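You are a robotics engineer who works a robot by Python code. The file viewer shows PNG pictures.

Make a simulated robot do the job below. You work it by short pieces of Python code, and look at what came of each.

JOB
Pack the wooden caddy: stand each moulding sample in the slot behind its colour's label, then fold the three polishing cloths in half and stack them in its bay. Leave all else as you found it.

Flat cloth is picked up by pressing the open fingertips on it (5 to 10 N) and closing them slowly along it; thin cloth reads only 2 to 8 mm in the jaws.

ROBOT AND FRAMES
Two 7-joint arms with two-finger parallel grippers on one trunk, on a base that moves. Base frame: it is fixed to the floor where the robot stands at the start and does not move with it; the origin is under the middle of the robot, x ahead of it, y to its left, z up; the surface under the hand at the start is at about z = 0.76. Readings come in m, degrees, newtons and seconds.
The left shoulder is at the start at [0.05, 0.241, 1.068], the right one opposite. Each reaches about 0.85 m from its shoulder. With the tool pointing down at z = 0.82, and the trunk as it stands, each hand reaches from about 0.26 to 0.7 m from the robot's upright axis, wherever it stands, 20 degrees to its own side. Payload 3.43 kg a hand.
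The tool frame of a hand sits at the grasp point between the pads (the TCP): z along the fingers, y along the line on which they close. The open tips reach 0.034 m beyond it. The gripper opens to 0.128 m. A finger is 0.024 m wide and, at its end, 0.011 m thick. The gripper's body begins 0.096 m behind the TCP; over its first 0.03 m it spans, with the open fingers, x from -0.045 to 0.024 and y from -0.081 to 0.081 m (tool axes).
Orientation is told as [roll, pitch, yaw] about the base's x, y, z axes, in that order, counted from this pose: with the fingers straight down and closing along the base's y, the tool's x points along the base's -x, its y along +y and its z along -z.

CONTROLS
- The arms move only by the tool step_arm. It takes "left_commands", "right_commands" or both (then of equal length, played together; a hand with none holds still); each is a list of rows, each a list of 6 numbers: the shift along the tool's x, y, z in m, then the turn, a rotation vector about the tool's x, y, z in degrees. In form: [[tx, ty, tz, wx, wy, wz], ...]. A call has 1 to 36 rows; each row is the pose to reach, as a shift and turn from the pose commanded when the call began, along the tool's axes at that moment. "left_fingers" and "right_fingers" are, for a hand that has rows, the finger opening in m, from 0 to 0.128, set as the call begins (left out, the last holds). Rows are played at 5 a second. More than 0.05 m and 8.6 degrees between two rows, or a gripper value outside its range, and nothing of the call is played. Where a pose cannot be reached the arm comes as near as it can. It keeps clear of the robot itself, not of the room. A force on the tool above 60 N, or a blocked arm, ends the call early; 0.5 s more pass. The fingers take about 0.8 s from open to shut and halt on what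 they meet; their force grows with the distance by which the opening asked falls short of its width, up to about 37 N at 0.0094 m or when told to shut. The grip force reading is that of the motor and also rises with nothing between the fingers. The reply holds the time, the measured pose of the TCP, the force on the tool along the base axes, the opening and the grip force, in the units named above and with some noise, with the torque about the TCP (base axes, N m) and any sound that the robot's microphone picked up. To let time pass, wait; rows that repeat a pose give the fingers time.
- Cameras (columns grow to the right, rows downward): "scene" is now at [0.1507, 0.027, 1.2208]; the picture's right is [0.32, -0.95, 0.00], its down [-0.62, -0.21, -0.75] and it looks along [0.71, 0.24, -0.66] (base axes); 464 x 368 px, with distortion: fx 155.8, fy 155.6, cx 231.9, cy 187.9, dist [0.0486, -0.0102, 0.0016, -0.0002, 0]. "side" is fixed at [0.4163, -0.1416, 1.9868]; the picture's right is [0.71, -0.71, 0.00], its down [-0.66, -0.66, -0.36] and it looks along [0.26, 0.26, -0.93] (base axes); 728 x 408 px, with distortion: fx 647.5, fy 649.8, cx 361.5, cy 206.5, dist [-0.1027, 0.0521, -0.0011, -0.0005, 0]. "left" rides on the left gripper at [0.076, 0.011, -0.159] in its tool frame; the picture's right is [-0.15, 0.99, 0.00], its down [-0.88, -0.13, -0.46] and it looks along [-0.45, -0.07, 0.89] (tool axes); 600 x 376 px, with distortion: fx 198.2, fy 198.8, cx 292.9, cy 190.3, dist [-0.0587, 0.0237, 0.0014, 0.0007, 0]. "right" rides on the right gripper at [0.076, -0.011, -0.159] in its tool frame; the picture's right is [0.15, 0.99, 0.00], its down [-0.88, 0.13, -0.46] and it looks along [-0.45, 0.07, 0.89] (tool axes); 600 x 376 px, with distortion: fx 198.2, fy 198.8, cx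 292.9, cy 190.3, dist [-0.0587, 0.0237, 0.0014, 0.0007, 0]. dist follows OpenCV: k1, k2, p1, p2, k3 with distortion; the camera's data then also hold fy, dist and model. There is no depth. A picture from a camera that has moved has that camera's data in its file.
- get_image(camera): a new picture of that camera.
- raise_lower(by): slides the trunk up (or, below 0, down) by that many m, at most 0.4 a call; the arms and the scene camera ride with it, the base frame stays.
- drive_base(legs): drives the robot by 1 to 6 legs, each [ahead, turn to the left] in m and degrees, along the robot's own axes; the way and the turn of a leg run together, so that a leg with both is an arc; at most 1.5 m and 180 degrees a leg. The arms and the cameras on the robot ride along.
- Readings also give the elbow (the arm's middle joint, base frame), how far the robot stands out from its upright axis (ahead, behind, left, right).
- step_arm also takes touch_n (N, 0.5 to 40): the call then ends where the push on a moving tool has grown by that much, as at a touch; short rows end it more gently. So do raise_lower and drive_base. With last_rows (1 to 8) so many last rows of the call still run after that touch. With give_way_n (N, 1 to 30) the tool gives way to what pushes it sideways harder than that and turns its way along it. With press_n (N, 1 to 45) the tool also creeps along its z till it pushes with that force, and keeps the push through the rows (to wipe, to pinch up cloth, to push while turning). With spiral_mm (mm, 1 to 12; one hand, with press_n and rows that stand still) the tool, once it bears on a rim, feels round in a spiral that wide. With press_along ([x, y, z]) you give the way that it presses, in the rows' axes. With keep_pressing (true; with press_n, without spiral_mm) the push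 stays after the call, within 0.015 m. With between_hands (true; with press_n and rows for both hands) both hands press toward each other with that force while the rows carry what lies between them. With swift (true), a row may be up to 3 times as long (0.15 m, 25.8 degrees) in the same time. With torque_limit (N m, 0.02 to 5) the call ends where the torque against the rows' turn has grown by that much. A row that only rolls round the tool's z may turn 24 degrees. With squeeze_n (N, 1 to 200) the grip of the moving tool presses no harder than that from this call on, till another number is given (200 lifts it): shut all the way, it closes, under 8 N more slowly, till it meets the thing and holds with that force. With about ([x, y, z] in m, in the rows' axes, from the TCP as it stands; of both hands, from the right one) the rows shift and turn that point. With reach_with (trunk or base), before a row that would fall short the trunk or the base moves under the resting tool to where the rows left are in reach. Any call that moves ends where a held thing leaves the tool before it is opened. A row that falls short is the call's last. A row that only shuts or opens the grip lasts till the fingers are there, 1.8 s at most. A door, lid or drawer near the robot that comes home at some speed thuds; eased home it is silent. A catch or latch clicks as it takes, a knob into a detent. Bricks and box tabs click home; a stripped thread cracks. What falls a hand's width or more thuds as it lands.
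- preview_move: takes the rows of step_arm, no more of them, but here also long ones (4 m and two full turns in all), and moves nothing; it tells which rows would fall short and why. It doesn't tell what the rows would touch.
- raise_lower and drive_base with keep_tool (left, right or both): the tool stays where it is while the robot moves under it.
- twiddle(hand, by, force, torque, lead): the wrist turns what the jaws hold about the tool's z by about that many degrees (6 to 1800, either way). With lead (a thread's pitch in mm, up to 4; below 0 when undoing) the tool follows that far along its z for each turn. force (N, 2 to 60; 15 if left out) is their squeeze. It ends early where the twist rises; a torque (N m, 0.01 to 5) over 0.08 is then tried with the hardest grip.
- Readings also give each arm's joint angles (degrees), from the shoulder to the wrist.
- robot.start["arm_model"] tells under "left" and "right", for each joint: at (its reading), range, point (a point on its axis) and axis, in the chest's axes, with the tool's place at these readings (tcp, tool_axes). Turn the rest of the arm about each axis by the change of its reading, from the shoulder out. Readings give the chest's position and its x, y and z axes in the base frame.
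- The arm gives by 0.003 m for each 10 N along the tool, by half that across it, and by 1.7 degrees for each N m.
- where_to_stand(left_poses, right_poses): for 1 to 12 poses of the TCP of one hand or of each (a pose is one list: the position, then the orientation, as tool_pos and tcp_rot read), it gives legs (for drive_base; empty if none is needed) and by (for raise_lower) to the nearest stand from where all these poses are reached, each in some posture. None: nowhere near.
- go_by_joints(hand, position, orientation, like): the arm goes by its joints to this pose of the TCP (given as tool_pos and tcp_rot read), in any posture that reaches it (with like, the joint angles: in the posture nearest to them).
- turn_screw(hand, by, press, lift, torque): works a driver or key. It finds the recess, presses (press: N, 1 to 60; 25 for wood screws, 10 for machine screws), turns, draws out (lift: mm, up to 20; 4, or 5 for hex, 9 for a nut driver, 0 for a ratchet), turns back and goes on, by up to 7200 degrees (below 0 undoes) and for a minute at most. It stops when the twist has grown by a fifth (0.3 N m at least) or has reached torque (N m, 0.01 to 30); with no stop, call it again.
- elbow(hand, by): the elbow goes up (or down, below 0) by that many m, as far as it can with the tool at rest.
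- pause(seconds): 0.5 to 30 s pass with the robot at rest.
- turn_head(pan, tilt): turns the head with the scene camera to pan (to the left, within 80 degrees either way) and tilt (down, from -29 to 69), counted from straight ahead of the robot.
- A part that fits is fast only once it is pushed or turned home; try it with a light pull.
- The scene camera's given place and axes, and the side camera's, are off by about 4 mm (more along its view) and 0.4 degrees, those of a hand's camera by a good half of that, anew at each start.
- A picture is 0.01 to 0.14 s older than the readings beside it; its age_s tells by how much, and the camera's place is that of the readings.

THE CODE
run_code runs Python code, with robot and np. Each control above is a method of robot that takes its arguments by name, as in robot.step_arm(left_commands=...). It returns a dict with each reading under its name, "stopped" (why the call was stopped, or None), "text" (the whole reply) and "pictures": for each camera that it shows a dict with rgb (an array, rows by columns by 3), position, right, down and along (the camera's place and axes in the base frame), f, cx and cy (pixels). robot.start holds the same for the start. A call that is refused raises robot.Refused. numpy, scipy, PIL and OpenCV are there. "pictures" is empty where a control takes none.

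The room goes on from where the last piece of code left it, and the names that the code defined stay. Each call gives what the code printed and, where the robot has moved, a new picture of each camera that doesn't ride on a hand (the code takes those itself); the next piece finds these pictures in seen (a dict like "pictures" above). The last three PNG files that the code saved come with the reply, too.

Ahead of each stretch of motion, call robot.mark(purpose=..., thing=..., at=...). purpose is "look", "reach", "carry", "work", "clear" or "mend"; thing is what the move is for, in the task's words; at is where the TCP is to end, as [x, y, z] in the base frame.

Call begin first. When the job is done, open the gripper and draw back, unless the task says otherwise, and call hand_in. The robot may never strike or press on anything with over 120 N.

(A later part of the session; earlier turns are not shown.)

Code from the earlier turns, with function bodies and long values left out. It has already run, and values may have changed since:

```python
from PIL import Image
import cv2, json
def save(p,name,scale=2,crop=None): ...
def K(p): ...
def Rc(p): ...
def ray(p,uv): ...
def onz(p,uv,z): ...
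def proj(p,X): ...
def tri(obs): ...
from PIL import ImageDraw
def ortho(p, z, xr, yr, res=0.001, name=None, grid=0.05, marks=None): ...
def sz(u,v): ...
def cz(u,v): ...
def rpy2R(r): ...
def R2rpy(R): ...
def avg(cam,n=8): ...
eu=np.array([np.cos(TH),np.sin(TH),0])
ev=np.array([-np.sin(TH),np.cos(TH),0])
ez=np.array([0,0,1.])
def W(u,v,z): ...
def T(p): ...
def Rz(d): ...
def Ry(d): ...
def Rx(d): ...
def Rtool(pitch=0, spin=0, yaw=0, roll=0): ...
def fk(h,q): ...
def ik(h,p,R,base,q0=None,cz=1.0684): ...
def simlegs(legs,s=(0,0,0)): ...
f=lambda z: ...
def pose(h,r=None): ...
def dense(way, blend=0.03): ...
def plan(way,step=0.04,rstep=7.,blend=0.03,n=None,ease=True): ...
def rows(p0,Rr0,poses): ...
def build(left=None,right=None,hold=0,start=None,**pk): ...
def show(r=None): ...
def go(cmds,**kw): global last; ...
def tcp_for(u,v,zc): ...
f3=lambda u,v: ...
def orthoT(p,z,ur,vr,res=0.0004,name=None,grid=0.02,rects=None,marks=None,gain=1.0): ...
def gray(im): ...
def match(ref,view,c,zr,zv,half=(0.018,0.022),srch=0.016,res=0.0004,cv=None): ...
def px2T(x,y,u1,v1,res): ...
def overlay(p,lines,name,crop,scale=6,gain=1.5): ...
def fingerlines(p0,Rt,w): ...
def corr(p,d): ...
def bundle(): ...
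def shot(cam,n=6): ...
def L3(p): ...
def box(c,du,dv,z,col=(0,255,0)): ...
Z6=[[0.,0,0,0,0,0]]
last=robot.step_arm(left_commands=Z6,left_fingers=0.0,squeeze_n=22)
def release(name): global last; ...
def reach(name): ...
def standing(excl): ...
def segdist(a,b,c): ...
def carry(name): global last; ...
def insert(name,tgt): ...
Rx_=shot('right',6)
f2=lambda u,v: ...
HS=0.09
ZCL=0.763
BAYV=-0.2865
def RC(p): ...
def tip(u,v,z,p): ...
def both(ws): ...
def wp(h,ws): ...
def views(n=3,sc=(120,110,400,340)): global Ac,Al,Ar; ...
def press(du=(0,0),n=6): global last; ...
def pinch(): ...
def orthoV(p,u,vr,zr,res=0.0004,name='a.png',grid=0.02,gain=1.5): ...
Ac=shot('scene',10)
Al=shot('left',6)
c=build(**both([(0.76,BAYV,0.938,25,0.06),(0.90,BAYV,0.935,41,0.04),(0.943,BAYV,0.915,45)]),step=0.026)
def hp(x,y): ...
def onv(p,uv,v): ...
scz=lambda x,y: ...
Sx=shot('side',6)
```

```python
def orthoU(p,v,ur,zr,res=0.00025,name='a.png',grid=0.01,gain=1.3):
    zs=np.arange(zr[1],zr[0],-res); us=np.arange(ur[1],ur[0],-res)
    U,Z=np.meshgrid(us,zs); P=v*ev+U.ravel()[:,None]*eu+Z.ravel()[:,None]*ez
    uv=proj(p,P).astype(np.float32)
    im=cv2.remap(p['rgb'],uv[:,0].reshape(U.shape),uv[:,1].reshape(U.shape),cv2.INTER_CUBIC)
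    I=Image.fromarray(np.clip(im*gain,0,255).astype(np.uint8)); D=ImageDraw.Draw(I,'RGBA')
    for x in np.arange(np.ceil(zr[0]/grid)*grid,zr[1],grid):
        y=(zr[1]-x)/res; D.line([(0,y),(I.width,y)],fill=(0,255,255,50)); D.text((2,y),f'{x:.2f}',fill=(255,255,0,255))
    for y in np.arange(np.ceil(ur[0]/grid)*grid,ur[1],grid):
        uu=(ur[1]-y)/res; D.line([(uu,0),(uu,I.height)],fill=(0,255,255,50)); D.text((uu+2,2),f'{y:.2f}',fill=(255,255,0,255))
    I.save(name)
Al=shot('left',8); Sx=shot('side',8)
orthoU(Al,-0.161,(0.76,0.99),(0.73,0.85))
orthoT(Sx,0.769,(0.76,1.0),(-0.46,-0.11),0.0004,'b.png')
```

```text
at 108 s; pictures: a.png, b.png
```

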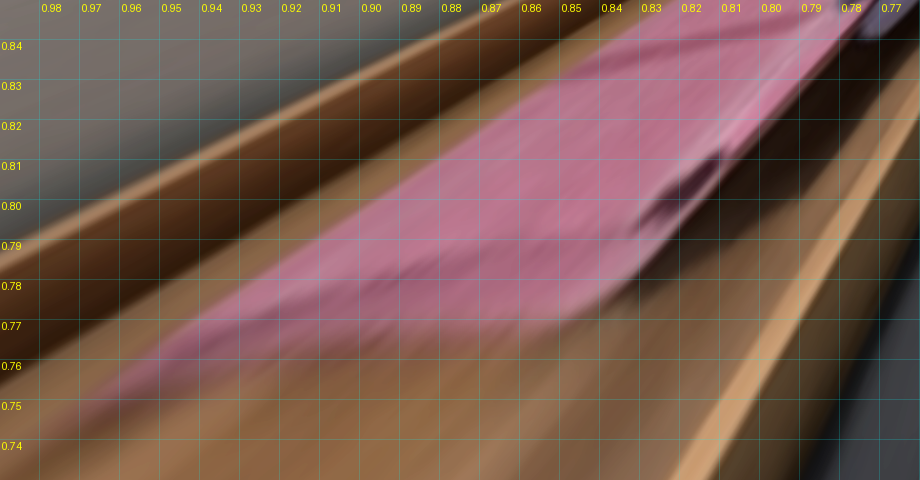

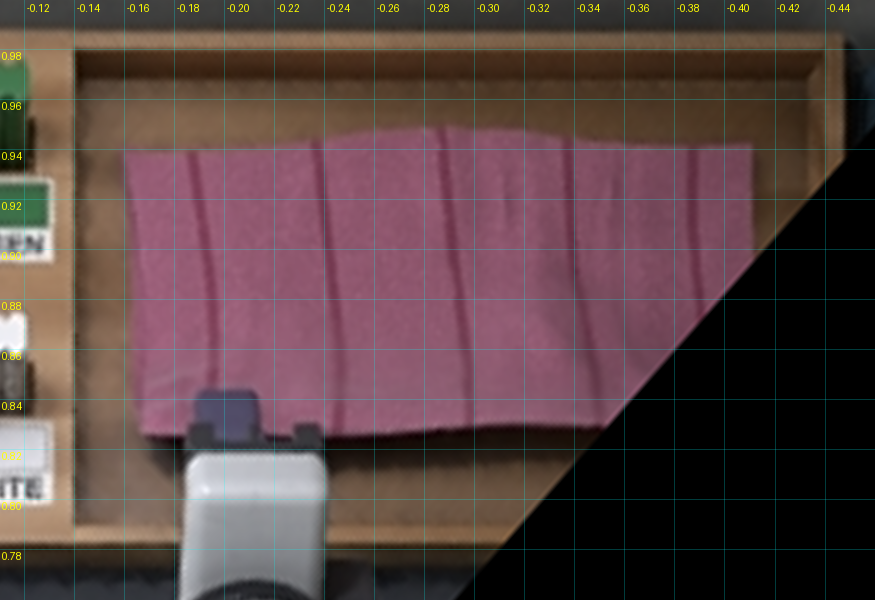

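```python
def letgo(name):
    robot.mark(purpose='clear',thing=name,at=L3(pose('left')[0]))
    R=RC(45); up=R.T@((eu+ez)/2**.5)*0.005
    r=[[float(x) for x in up]+[0,0,0]]
    go(dict(left_commands=r*3,right_commands=r*3),left_fingers=0.02,right_fingers=0.02)
def tipnow(h): p,R=pose(h); return T(p+0.034*R[:,2])
letgo('pink polishing cloth')
vc=-0.055; UL,UR=0.618,0.6135
def over(vc,z,ul,ur): return [tip(ul,vc+HS,z,0)],[tip(ur,vc-HS,z,0)]
t0=(tipnow('left')+tipnow('right'))/2
w=both([(t0[0]-0.06,BAYV,t0[2]+0.06,45,0.03),(0.66,vc-0.02,0.86,8,0.04)])
a,b=over(vc,0.812,UL,UR)
c=build(left=w['left']+a,right=w['right']+b,step=0.032); pv=robot.preview_move(**c)['text']; print(pv)
if pv.startswith('every'):
    robot.mark(purpose='reach',thing='white polishing cloth',at=L3(tip(UL,vc+HS,ZCL,0)[0]))
    go(c)
    Al=shot('left',5); Ar=shot('right',5); Ac=shot('scene',8); Sx=shot('side',6)
    a_=orthoT(Al,ZCL,(0.46,0.78),(-0.10,0.12),0.0005,'a.png',marks=[(UL,vc+HS)],gain=1.1)
    b_=orthoT(Ar,ZCL,(0.46,0.78),(-0.22,0.0),0.0005,'b.png',marks=[(UR,vc-HS)],gain=1.1)
    Image.fromarray(np.hstack([np.array(Image.open('a.png')),np.array(Image.open('b.png'))])).save('ab.png')
    orthoT(Sx,0.769,(0.76,1.0),(-0.46,-0.11),0.0004,'c.png')
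    save(Ac,'sc.png',5,(150,130,310,250))
```

```text
t 108.9 stopped None
  left uvz [ 0.8052 -0.1974  0.8191] rot [45.2, -0.1, -94.6] F [-0.2, 2.2, -2.3] w 0.0203 gf 0.0
  right uvz [ 0.8058 -0.3773  0.8193] rot [45.3, -0.1, -94.6] F [0.8, -2.3, 1.4] w 0.0203 gf 0.0
  | left joints allow a turn about the tool's z of: [190.0, -220.0]
  | right joints allow a turn about the tool's z of: [230.0, -190.0]
every row is in reach
t 112.2 stopped None
  left uvz [0.6172 0.0345 0.8457] rot [-0.1, -0.1, -94.4] F [0.6, -0.2, -2.0] w 0.0203 gf 0.1
  right uvz [ 0.6139 -0.144   0.847 ] rot [-0.3, 0.0, -94.8] F [0.3, -0.6, 0.3] w 0.0203 gf 0.0
  | left joints allow a turn about the tool's z of: [160.0, -180.0]
  | right joints allow a turn about the tool's z of: [210.0, -170.0]
at 112 s; pictures: scene, side, ab.png, c.png, sc.png
```

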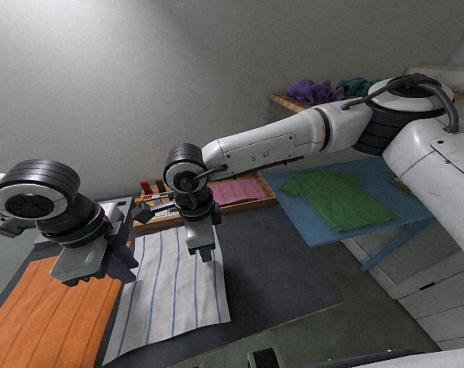

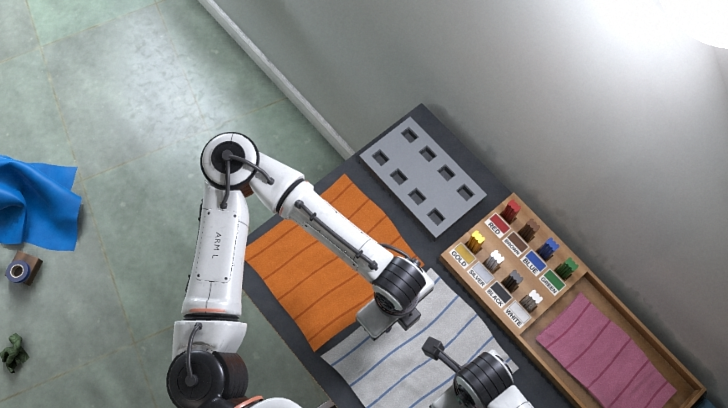

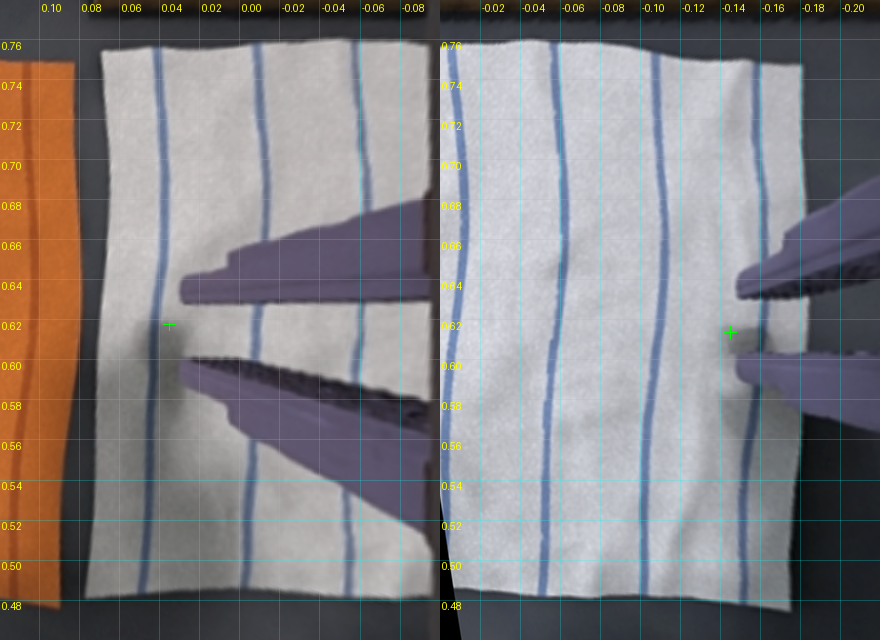

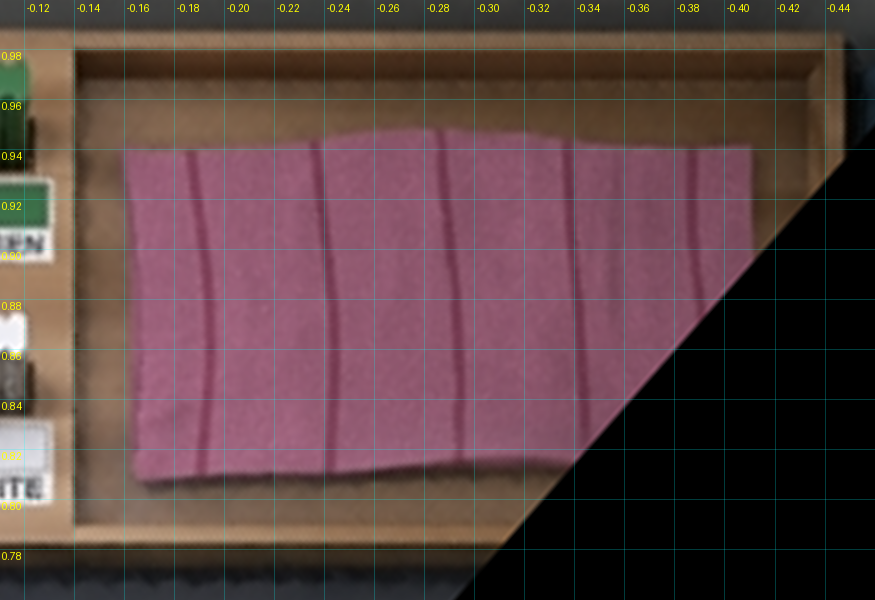

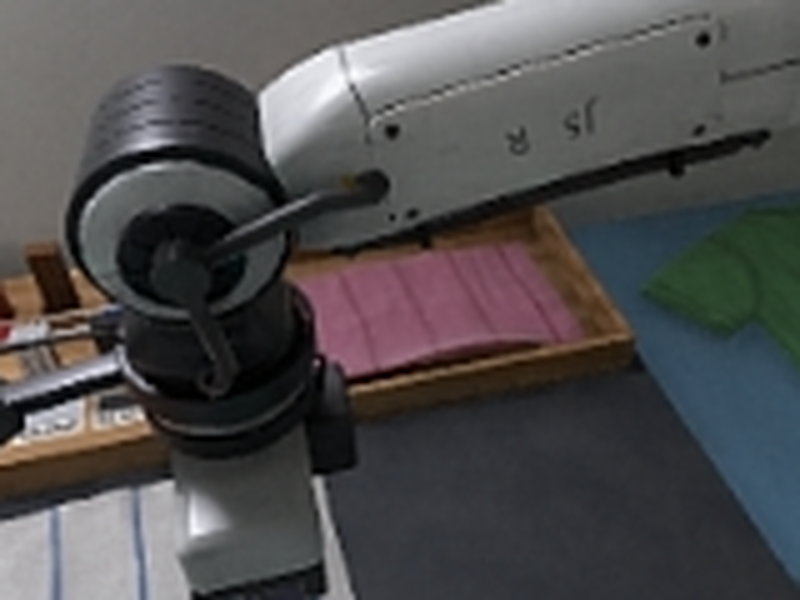

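```python
vc=-0.056; UL,UR=0.620,0.614
a,b=over(vc,ZCL+0.003,UL,UR)
go(build(left=a,right=b,step=0.018),left_fingers=0.05,right_fingers=0.05)
robot.mark(purpose='work',thing='white polishing cloth',at=L3(tip(UL,vc+HS,ZCL,0)[0]))
press(n=5)
def pinch():
    go(dict(left_commands=Z6*2,right_commands=Z6*2),press_n=7,left_fingers=0.0,right_fingers=0.0,squeeze_n=20)
pinch(); views(sc=(60,130,300,360))
```

```text
t 113.4 stopped None
  left uvz [0.6199 0.0339 0.8001] rot [-0.1, -0.1, -94.4] F [-0.3, -0.4, -1.1] w 0.0503 gf 0.2
  right uvz [ 0.6138 -0.1458  0.7998] rot [0.1, -0.2, -94.3] F [0.6, -1.9, 1.5] w 0.0503 gf 0.0
  | left joints allow a turn about the tool's z of: [160.0, -180.0]
  | right joints allow a turn about the tool's z of: [200.0, -170.0]
t 114.7 stopped None
  left uvz [0.62   0.0338 0.7953] rot [0.0, 0.0, -94.4] F [-0.9, -0.2, 6.3] w 0.0503 gf 0.1
  right uvz [ 0.614  -0.1457  0.7953] rot [0.1, -0.1, -94.3] F [0.6, -1.9, 6.8] w 0.0504 gf 0.1
  | left joints allow a turn about the tool's z of: [160.0, -180.0]
  | right joints allow a turn about the tool's z of: [190.0, -170.0]
t 118.4 stopped None
  left uvz [0.6204 0.0336 0.7952] rot [0.1, 0.1, -94.7] F [-0.2, -2.0, 7.5] w 0.0022 gf 19.2
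  right uvz [ 0.614  -0.1457  0.7953] rot [-0.1, 0.0, -94.5] F [-1.8, -1.1, 8.2] w 0.0022 gf 19.0
  | left joints allow a turn about the tool's z of: [160.0, -180.0]
  | right joints allow a turn about the tool's z of: [190.0, -170.0]
at 118 s; pictures: scene, side, hands.png, sc.png
```

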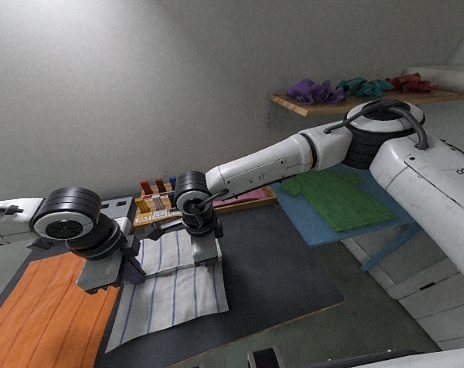

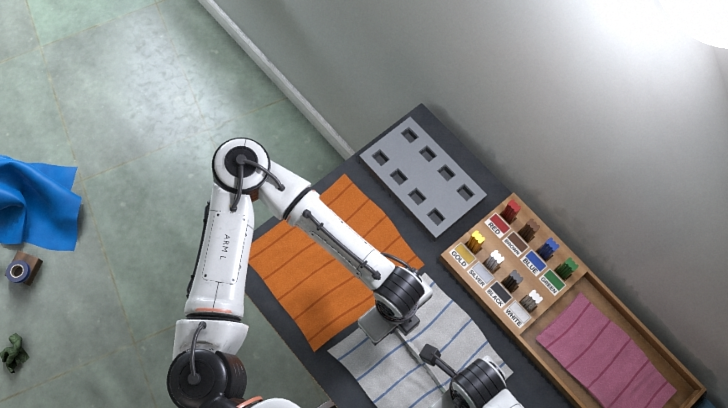

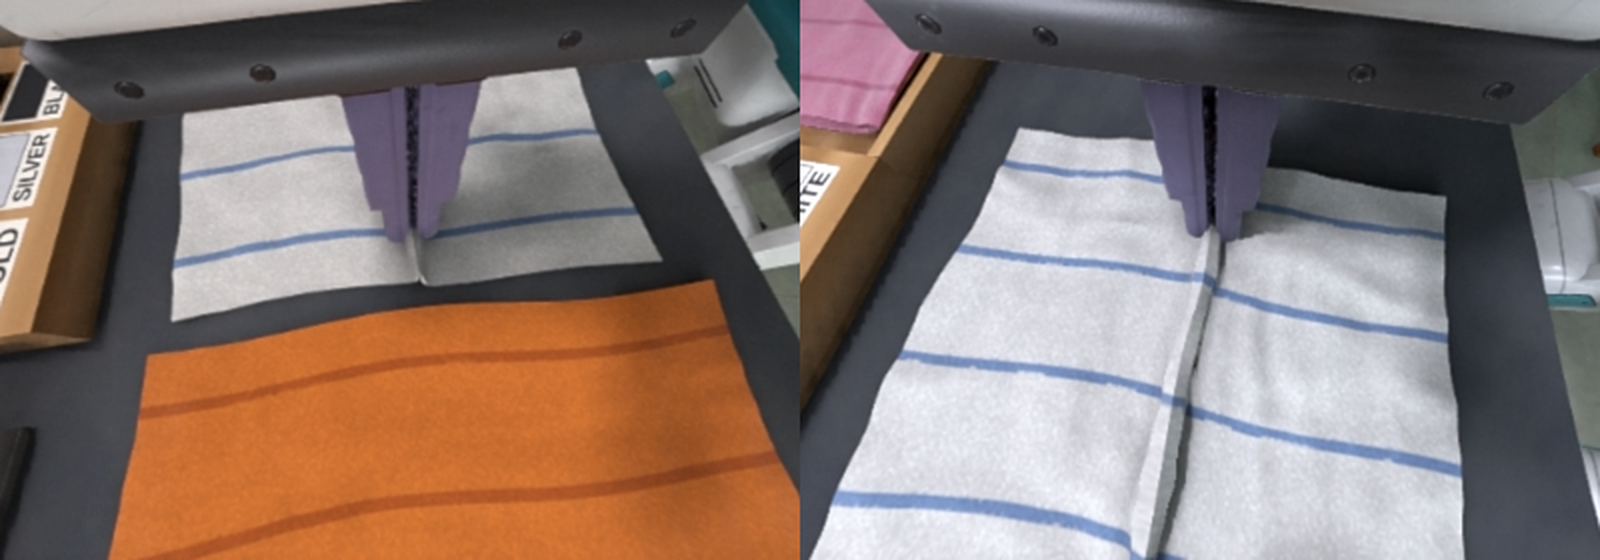

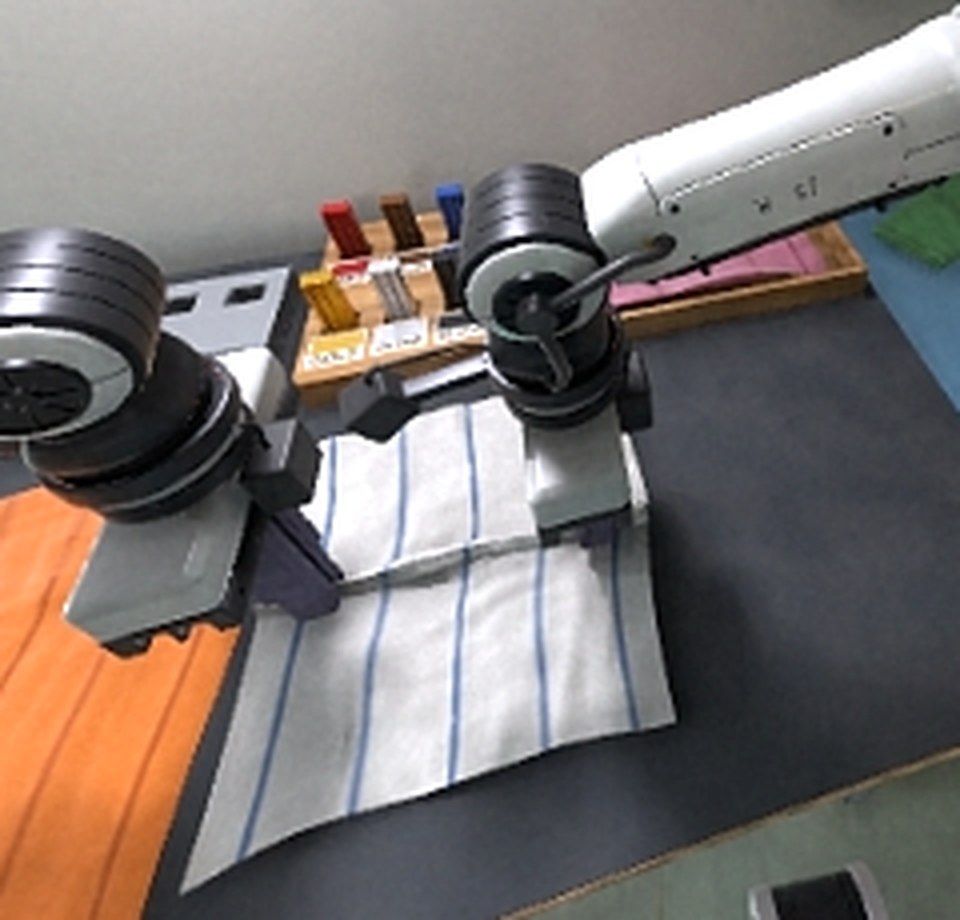

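```python
c=build(**both([(0.617,vc,0.93,0,0.035),(0.71,BAYV,0.94,18,0.07),(0.895,BAYV,0.938,41,0.04),(0.942,BAYV,0.923,45)]),step=0.023)
pv=robot.preview_move(**c)['text']; print(len(c['left_commands']),pv)
if pv.startswith('every'):
    robot.mark(purpose='carry',thing='white polishing cloth',at=L3(tip(0.826,BAYV+HS,0.797,45)[0]))
    go(c); print(last['right_elbow'],last['left_elbow'])
    views(sc=(150,80,360,260))
```

```text
28 every row is in reach
t 124.5 stopped None
  left uvz [ 0.9177 -0.1962  0.9428] rot [44.8, -0.1, -94.5] F [0.1, 0.5, -1.4] w 0.0022 gf 19.0
  right uvz [ 0.918  -0.377   0.9454] rot [45.1, -0.2, -94.5] F [-0.4, 0.6, -0.1] w 0.0022 gf 18.4
  | left joints allow a turn about the tool's z of: [160.0, -220.0]
  | right joints allow a turn about the tool's z of: [240.0, -140.0]
[0.471, -0.607, 1.12] [0.627, 0.022, 1.152]
at 125 s; pictures: scene, side, hands.png, sc.png
```

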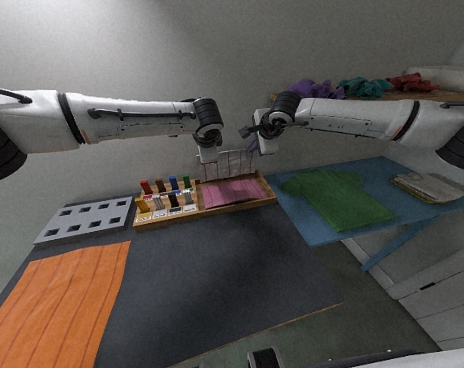

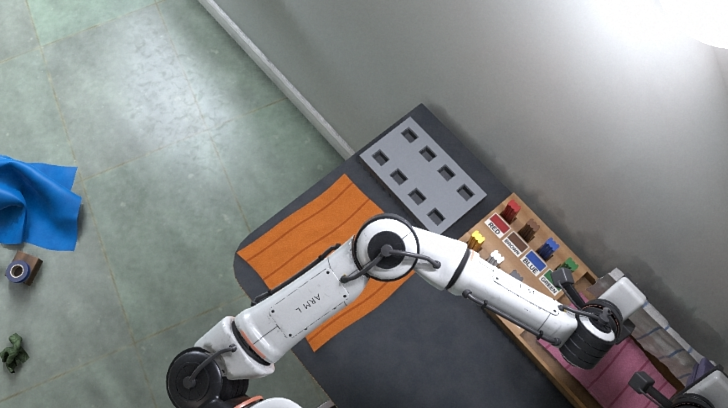

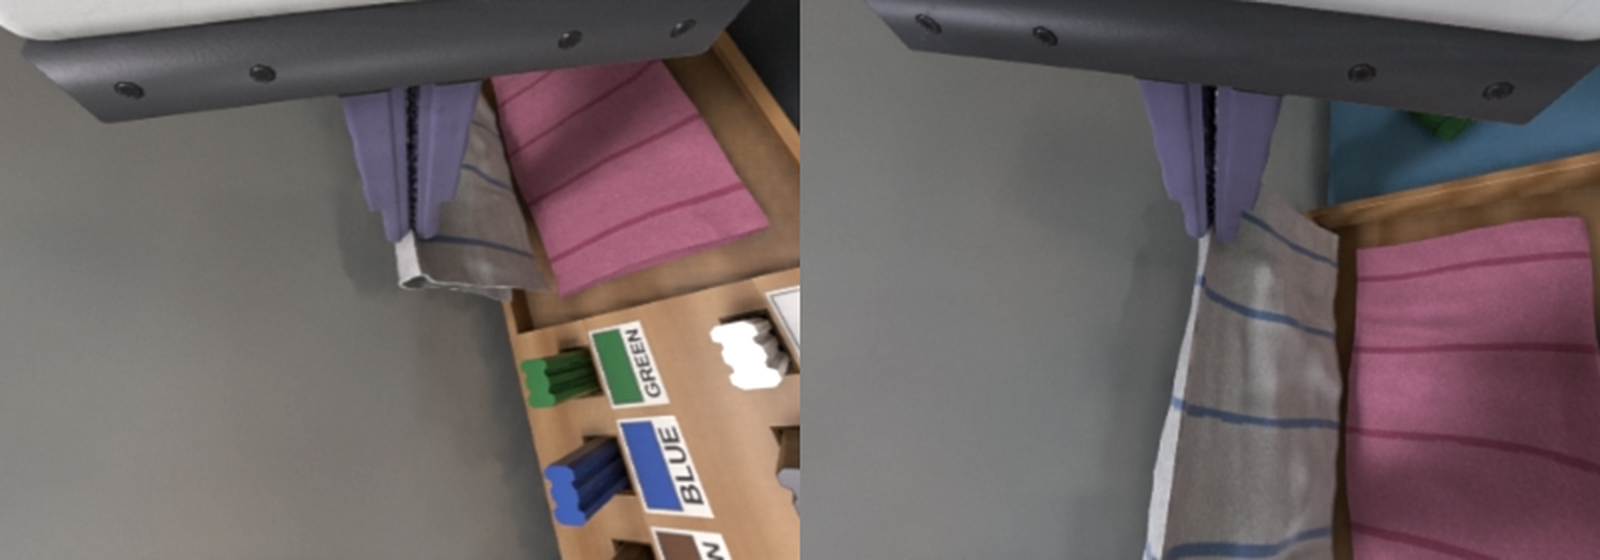

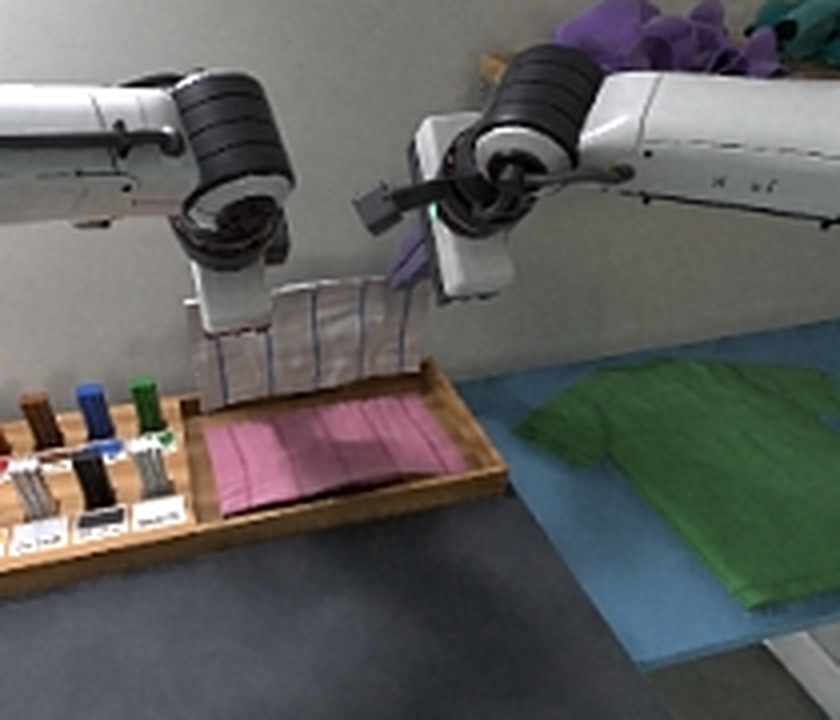

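```python
def lay(dz,ue=0.827):
    go(build(**both([(0.942,BAYV,0.889+dz,45,0.012),(0.912,BAYV,0.868+dz,45,0.02),(0.865,BAYV,0.826+dz,45,0.02),(ue,BAYV,0.791+dz,45)]),step=0.013))
lay(0.005)
views(sc=(150,100,330,250)); Sx=shot('side',6); orthoT(Sx,0.773,(0.76,1.0),(-0.46,-0.11),0.0004,'b.png')
```

```text
t 129.4 stopped None
  left uvz [ 0.8035 -0.1962  0.8198] rot [45.0, 0.0, -94.4] F [0.0, 1.8, -2.1] w 0.0022 gf 19.7
  right uvz [ 0.8025 -0.3764  0.8197] rot [45.2, 0.4, -94.5] F [1.4, -0.6, 1.3] w 0.0022 gf 18.8
  | left joints allow a turn about the tool's z of: [170.0, -220.0]
  | right joints allow a turn about the tool's z of: [230.0, -190.0]
at 130 s; pictures: scene, side, hands.png, sc.png, b.png
```

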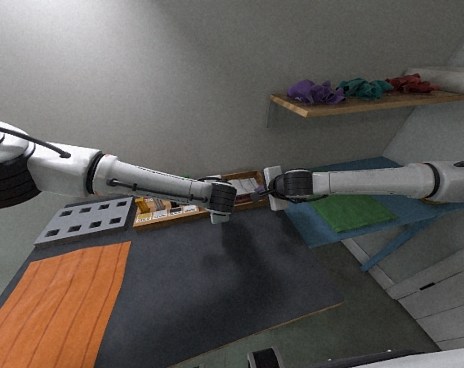

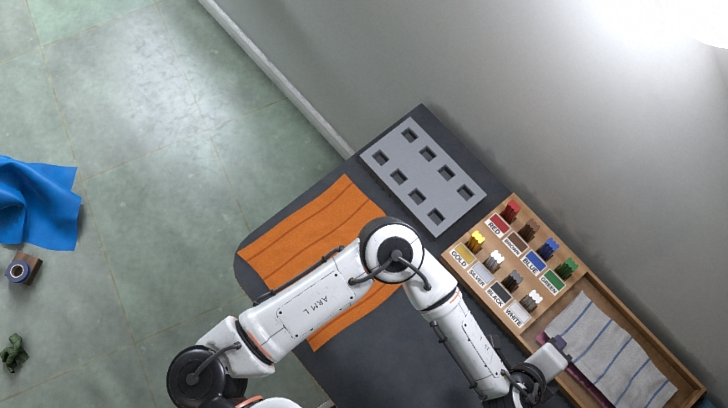

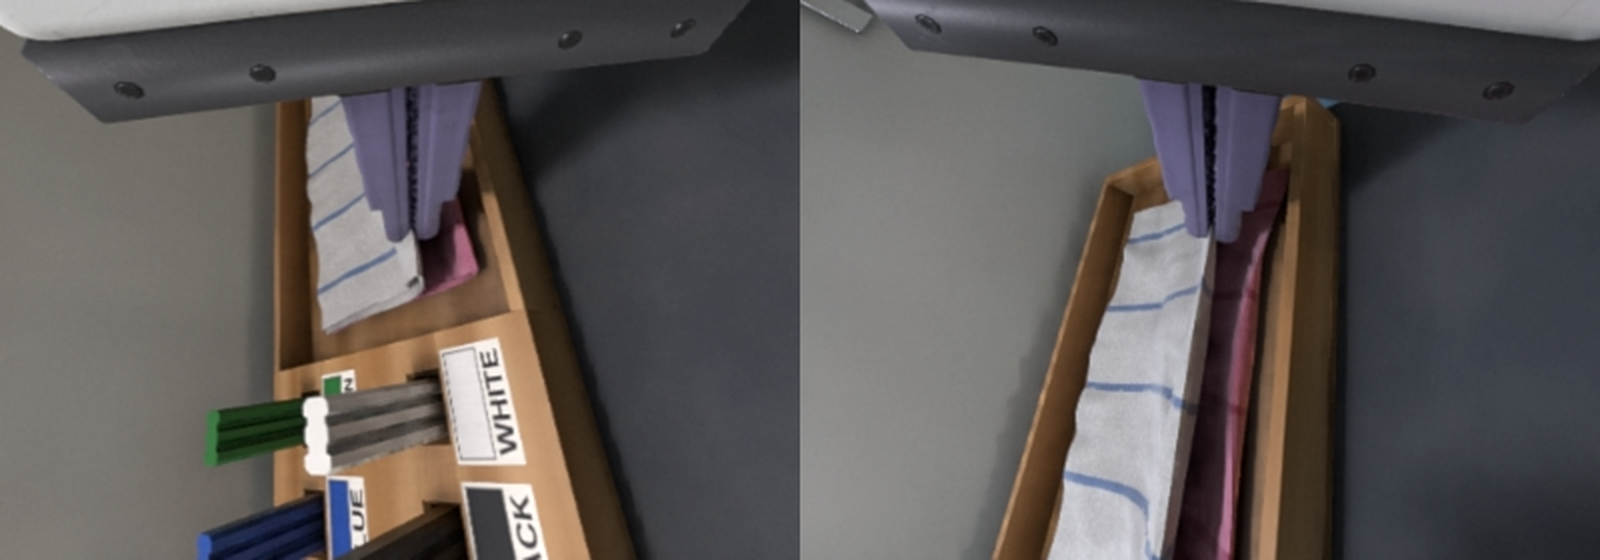

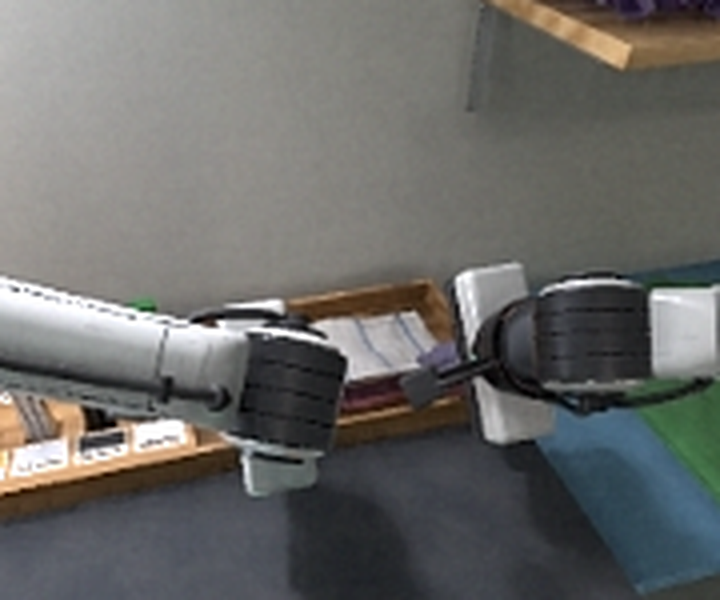

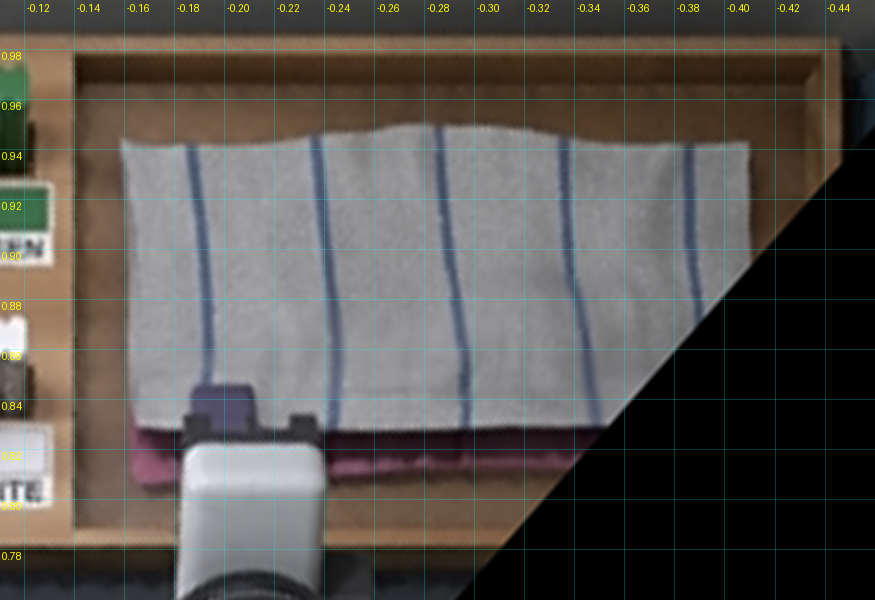

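```python
vc=0.205; UL,UR=0.620,0.614
t0=(tipnow('left')+tipnow('right'))/2
w=both([(t0[0]-0.06,BAYV,t0[2]+0.06,45,0.03),(0.66,-0.1,0.87,15,0.08),(0.625,vc-0.02,0.855,0,0.04)])
a,b=over(vc,0.812,UL,UR); a2,b2=over(vc,0.761,UL,UR); a3,b3=over(vc,0.93,UL,UR)
print(robot.preview_move(left_commands=wp('left',w['left']+a+a2+a3),right_commands=wp('right',w['right']+b+b2+b3))['text'])
bs=(0.2418,-0.1495,-10.1)
for z in (0.761,0.812,0.93):
    p,R=tip(UR,vc-HS,z,0); q,e=ik('right',p,R,bs,last['right_joint angles']); print(z,q.round(0),round(e,1))
```

```text
right hand would fall short: row 3, 4, 5, 6 (row 3: the arm would meet the robot's body; short by 0.09 m and 5.0 degrees; no clear posture reaches the last pose from here; with reach_with the robot looks for a place from which the rows are in reach)
0.761 [  81.  -20.  -90.   73. -100.   77.   -2.] 60.9
0.812 [ 91. -20. -90.  74. -89.  77.  -2.] 60.9
0.93 [114. -20. -90.  70. -67.  77.  -6.] 61.6
at 130 s; pictures: scene, side
```

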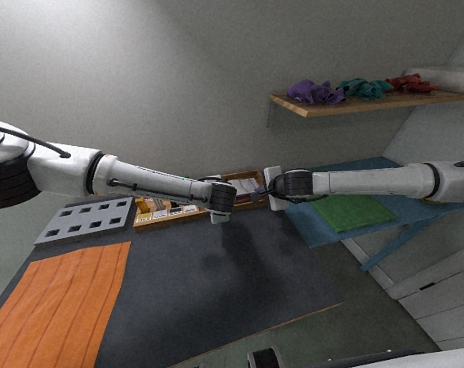

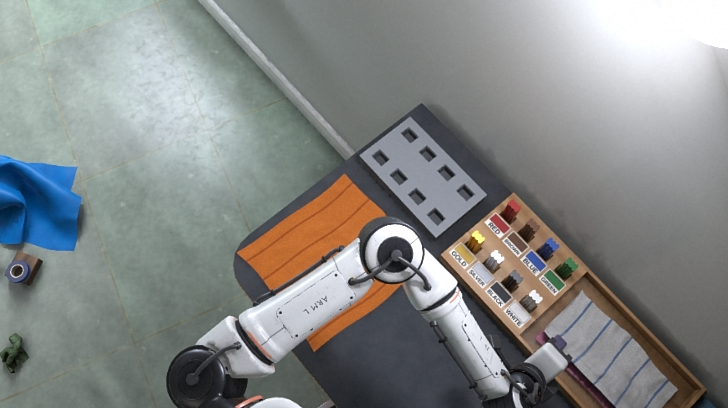

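```python
def inrobot(X,bs=bs): return Rz(bs[2]).T@(np.array(X)-np.array([bs[0],bs[1],0]))
I=Image.fromarray(Rx_['rgb']).crop((0,0,240,110)).resize((1200,550),Image.LANCZOS); D=ImageDraw.Draw(I)
for y,col in ((-0.18,(255,0,0)),(-0.10,(0,255,0))):
    for z in (0.40,0.60,0.72,0.76):
        pts=[Rz(bs[2])@np.array([x,y,z])+np.array([bs[0],bs[1],0]) for x in np.arange(-0.05,0.21,0.05)]
        q=(proj(Rx_,pts)+.5)*5; D.line([tuple(t) for t in q],fill=col)
        for t,x in zip(q,np.arange(-0.05,0.21,0.05)): D.text(tuple(t),f'{x:.2f}/{z:.2f}',fill=col)
I.save('a.png')
for turn in (18,22,26,30):
    b2_=(bs[0],bs[1],bs[2]+turn)
    print(turn,[ (ik(h,*tip(u,v,0.761,0),b2_,last[h+'_joint angles'])[0].round(0)) for h,u,v in (('right',UR,vc-HS),('left',UL,vc+HS))])
pz=lambda p,R:[float(x) for x in np.r_[p,R2rpy(R)]]
print(robot.where_to_stand(left_poses=[pz(*tip(UL,vc+HS,z,0)) for z in (0.761,0.93)],right_poses=[pz(*tip(UR,vc-HS,z,0)) for z in (0.761,0.93)]))
```

```text
18 [array([  82.,  -17.,  -87.,   64., -100.,   91.,    3.]), array([ 101.,   62., -111.,  103.,   93.,  -78.,  -63.])]
22 [array([ 82., -11., -88.,  70., -98.,  91.,   7.]), array([  99.,   55., -109.,   99.,   93.,  -78.,  -64.])]
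26 [array([ 83.,  -6., -89.,  75., -97.,  90.,  11.]), array([  97.,   49., -106.,   94.,   94.,  -79.,  -66.])]
30 [array([ 84.,  -0., -90.,  80., -96.,  89.,  14.]), array([  94.,   42., -103.,   89.,   93.,  -80.,  -68.])]
{'stopped': None, 'text': 'legs: [[0.0, -68.2], [-0.4039, 0.0], [0.0, 68.2]]\nby: 0.0', 'legs': [[0.0, -68.2], [-0.4039, 0.0], [0.0, 68.2]], 'by': 0.0, 'pictures': {}}
at 130 s; pictures: scene, side, a.png
```

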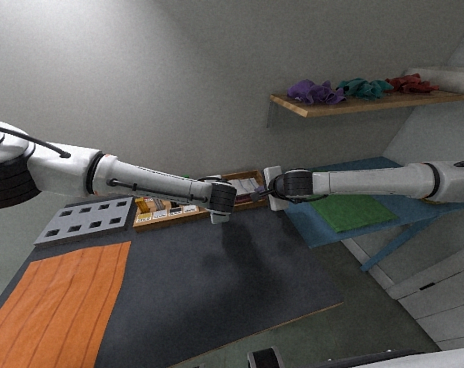

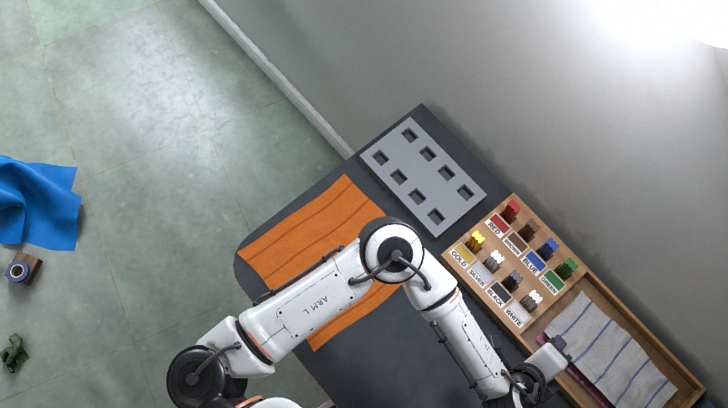

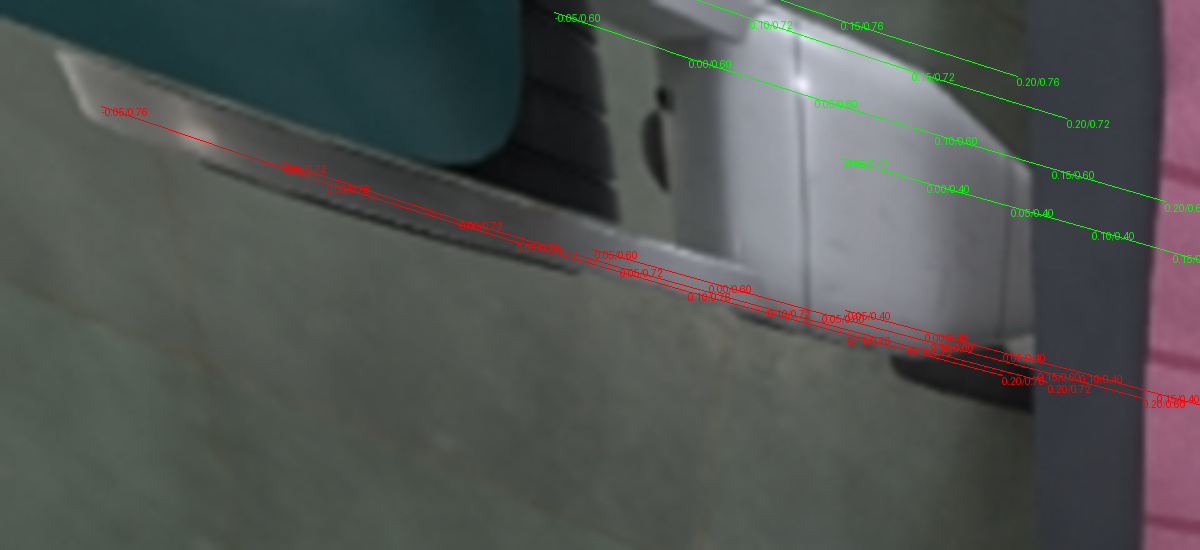

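```python
TURN=26
def unturn(w,a=TURN,c=None):
    c=np.r_[np.array(last['chest position'])[:2],0] if c is None else c
    return (Rz(-a)@(w[0]-c)+c,Rz(-a)@w[1])+tuple(w[2:])
w=both([(t0[0]-0.06,BAYV,t0[2]+0.06,45,0.035)])
hl,hr=[unturn(x[0]) for x in over(vc,0.875,UL,UR)]
print(T(hl[0]),T(hr[0]))
seq=[over(vc,z,UL,UR) for z in (0.761,0.93)]+[over(vc-0.04,0.94,UL-0.05,UR-0.05)]
print(robot.preview_move(left_commands=wp('left',w['left']+[hl]+[unturn(s[0][0]) for s in seq]),right_commands=wp('right',w['right']+[hr]+[unturn(s[1][0]) for s in seq]))['text'])
c=build(left=w['left']+[hl],right=w['right']+[hr],step=0.032)
print(robot.preview_move(**c)['text'])
for p,R in plan([pose('left')]+w['left']+[hl],step=0.032): print(T(p+0.034*R[:,2]))
```

```text
[0.7691 0.0911 0.909 ] [ 0.6848 -0.068   0.909 ]
every row is in reach
every row is in reach
[ 0.8163 -0.1962  0.8069]
[ 0.7938 -0.1963  0.8293]
[ 0.7738 -0.1873  0.8509]
[ 0.7679 -0.1658  0.8569]
[ 0.7683 -0.1348  0.8584]
[ 0.7687 -0.1037  0.86  ]
[ 0.769  -0.0724  0.8619]
[ 0.7691 -0.0409  0.8639]
[ 0.7692 -0.0093  0.8662]
[0.7692 0.0224 0.8687]
[0.7691 0.0543 0.8715]
[0.7691 0.0799 0.8739]
[0.7691 0.0911 0.875 ]
at 130 s; pictures: scene, side
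```

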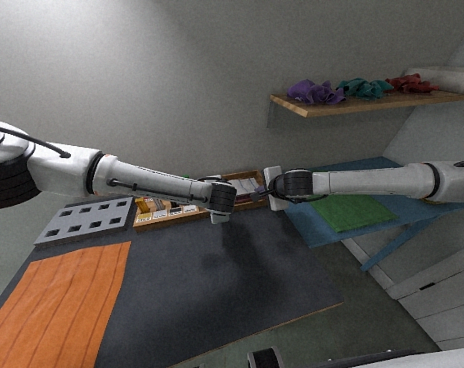

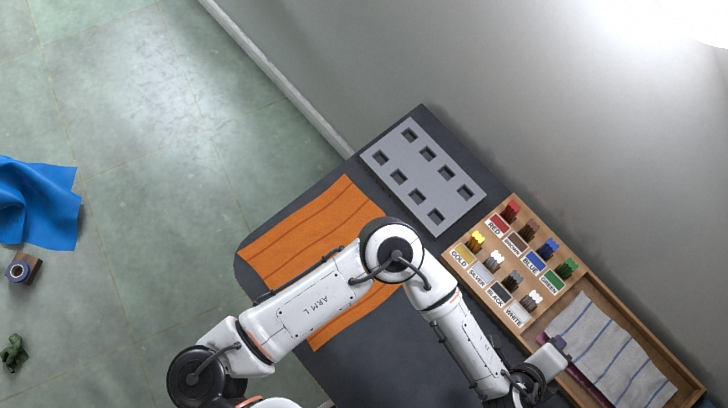

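```python
letgo('white polishing cloth')
t0=(tipnow('left')+tipnow('right'))/2
w=both([(t0[0]-0.06,BAYV,t0[2]+0.06,45,0.035)])
robot.mark(purpose='reach',thing='orange polishing cloth',at=L3(tip(UL,vc+HS,ZCL,0)[0]))
go(build(left=w['left']+[hl],right=w['right']+[hr],step=0.032))
Sx=shot('side',6); orthoT(Sx,0.775,(0.76,1.0),(-0.46,-0.11),0.0004,'c.png')
if last['stopped'] is None:
    last=robot.drive_base(legs=[[0.0,TURN]]); show(); print(last['chest position'],last['robot x, y, heading'])
    Al=shot('left',5); Ar=shot('right',5); Ac=shot('scene',8)
    orthoT(Al,ZCL,(0.46,0.78),(0.16,0.38),0.0005,'a.png',marks=[(UL,vc+HS)],gain=1.1)
    orthoT(Ar,ZCL,(0.46,0.78),(0.04,0.26),0.0005,'b.png',marks=[(UR,vc-HS)],gain=1.1)
    Image.fromarray(np.hstack([np.array(Image.open('a.png')),np.array(Image.open('b.png'))])).save('ab.png')
    Sx=shot('side',6); orthoT(Sx,0.775,(0.76,1.0),(-0.46,-0.11),0.0004,'c.png')
    save(Ac,'sc.png',5,(230,130,400,270))
```

```text
t 130.2 stopped None
  left uvz [ 0.808  -0.1952  0.8232] rot [44.9, 0.0, -94.4] F [-0.6, 2.4, -2.5] w 0.0203 gf 0.1
  right uvz [ 0.8061 -0.3765  0.823 ] rot [45.1, 0.4, -94.5] F [0.4, -1.5, 1.5] w 0.0203 gf 0.0
  | left joints allow a turn about the tool's z of: [170.0, -220.0]
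  | right joints allow a turn about the tool's z of: [230.0, -190.0]
t 133.5 stopped None
  left uvz [0.7689 0.0911 0.9088] rot [0.4, 0.1, -120.6] F [0.6, -1.4, -0.9] w 0.0203 gf 0.0
  right uvz [ 0.6854 -0.0667  0.9078] rot [0.0, -0.3, -120.5] F [0.6, -1.6, 0.5] w 0.0203 gf 0.0
  | left joints allow a turn about the tool's z of: [100.0, -250.0]
  | right joints allow a turn about the tool's z of: [160.0, -180.0]
t 135.4 stopped None
  left uvz [0.6218 0.2938 0.9091] rot [0.0, 0.1, -94.7] F [0.7, -1.0, -1.9] w 0.0203 gf 0.0
  right uvz [0.6151 0.1158 0.9081] rot [0.1, -0.2, -94.6] F [-0.1, -0.5, 0.7] w 0.0203 gf 0.2
[0.2418, -0.1495, 1.0672] [0.2403, -0.1488, 15.6]
at 135 s; pictures: scene, side, ab.png, c.png, sc.png
```

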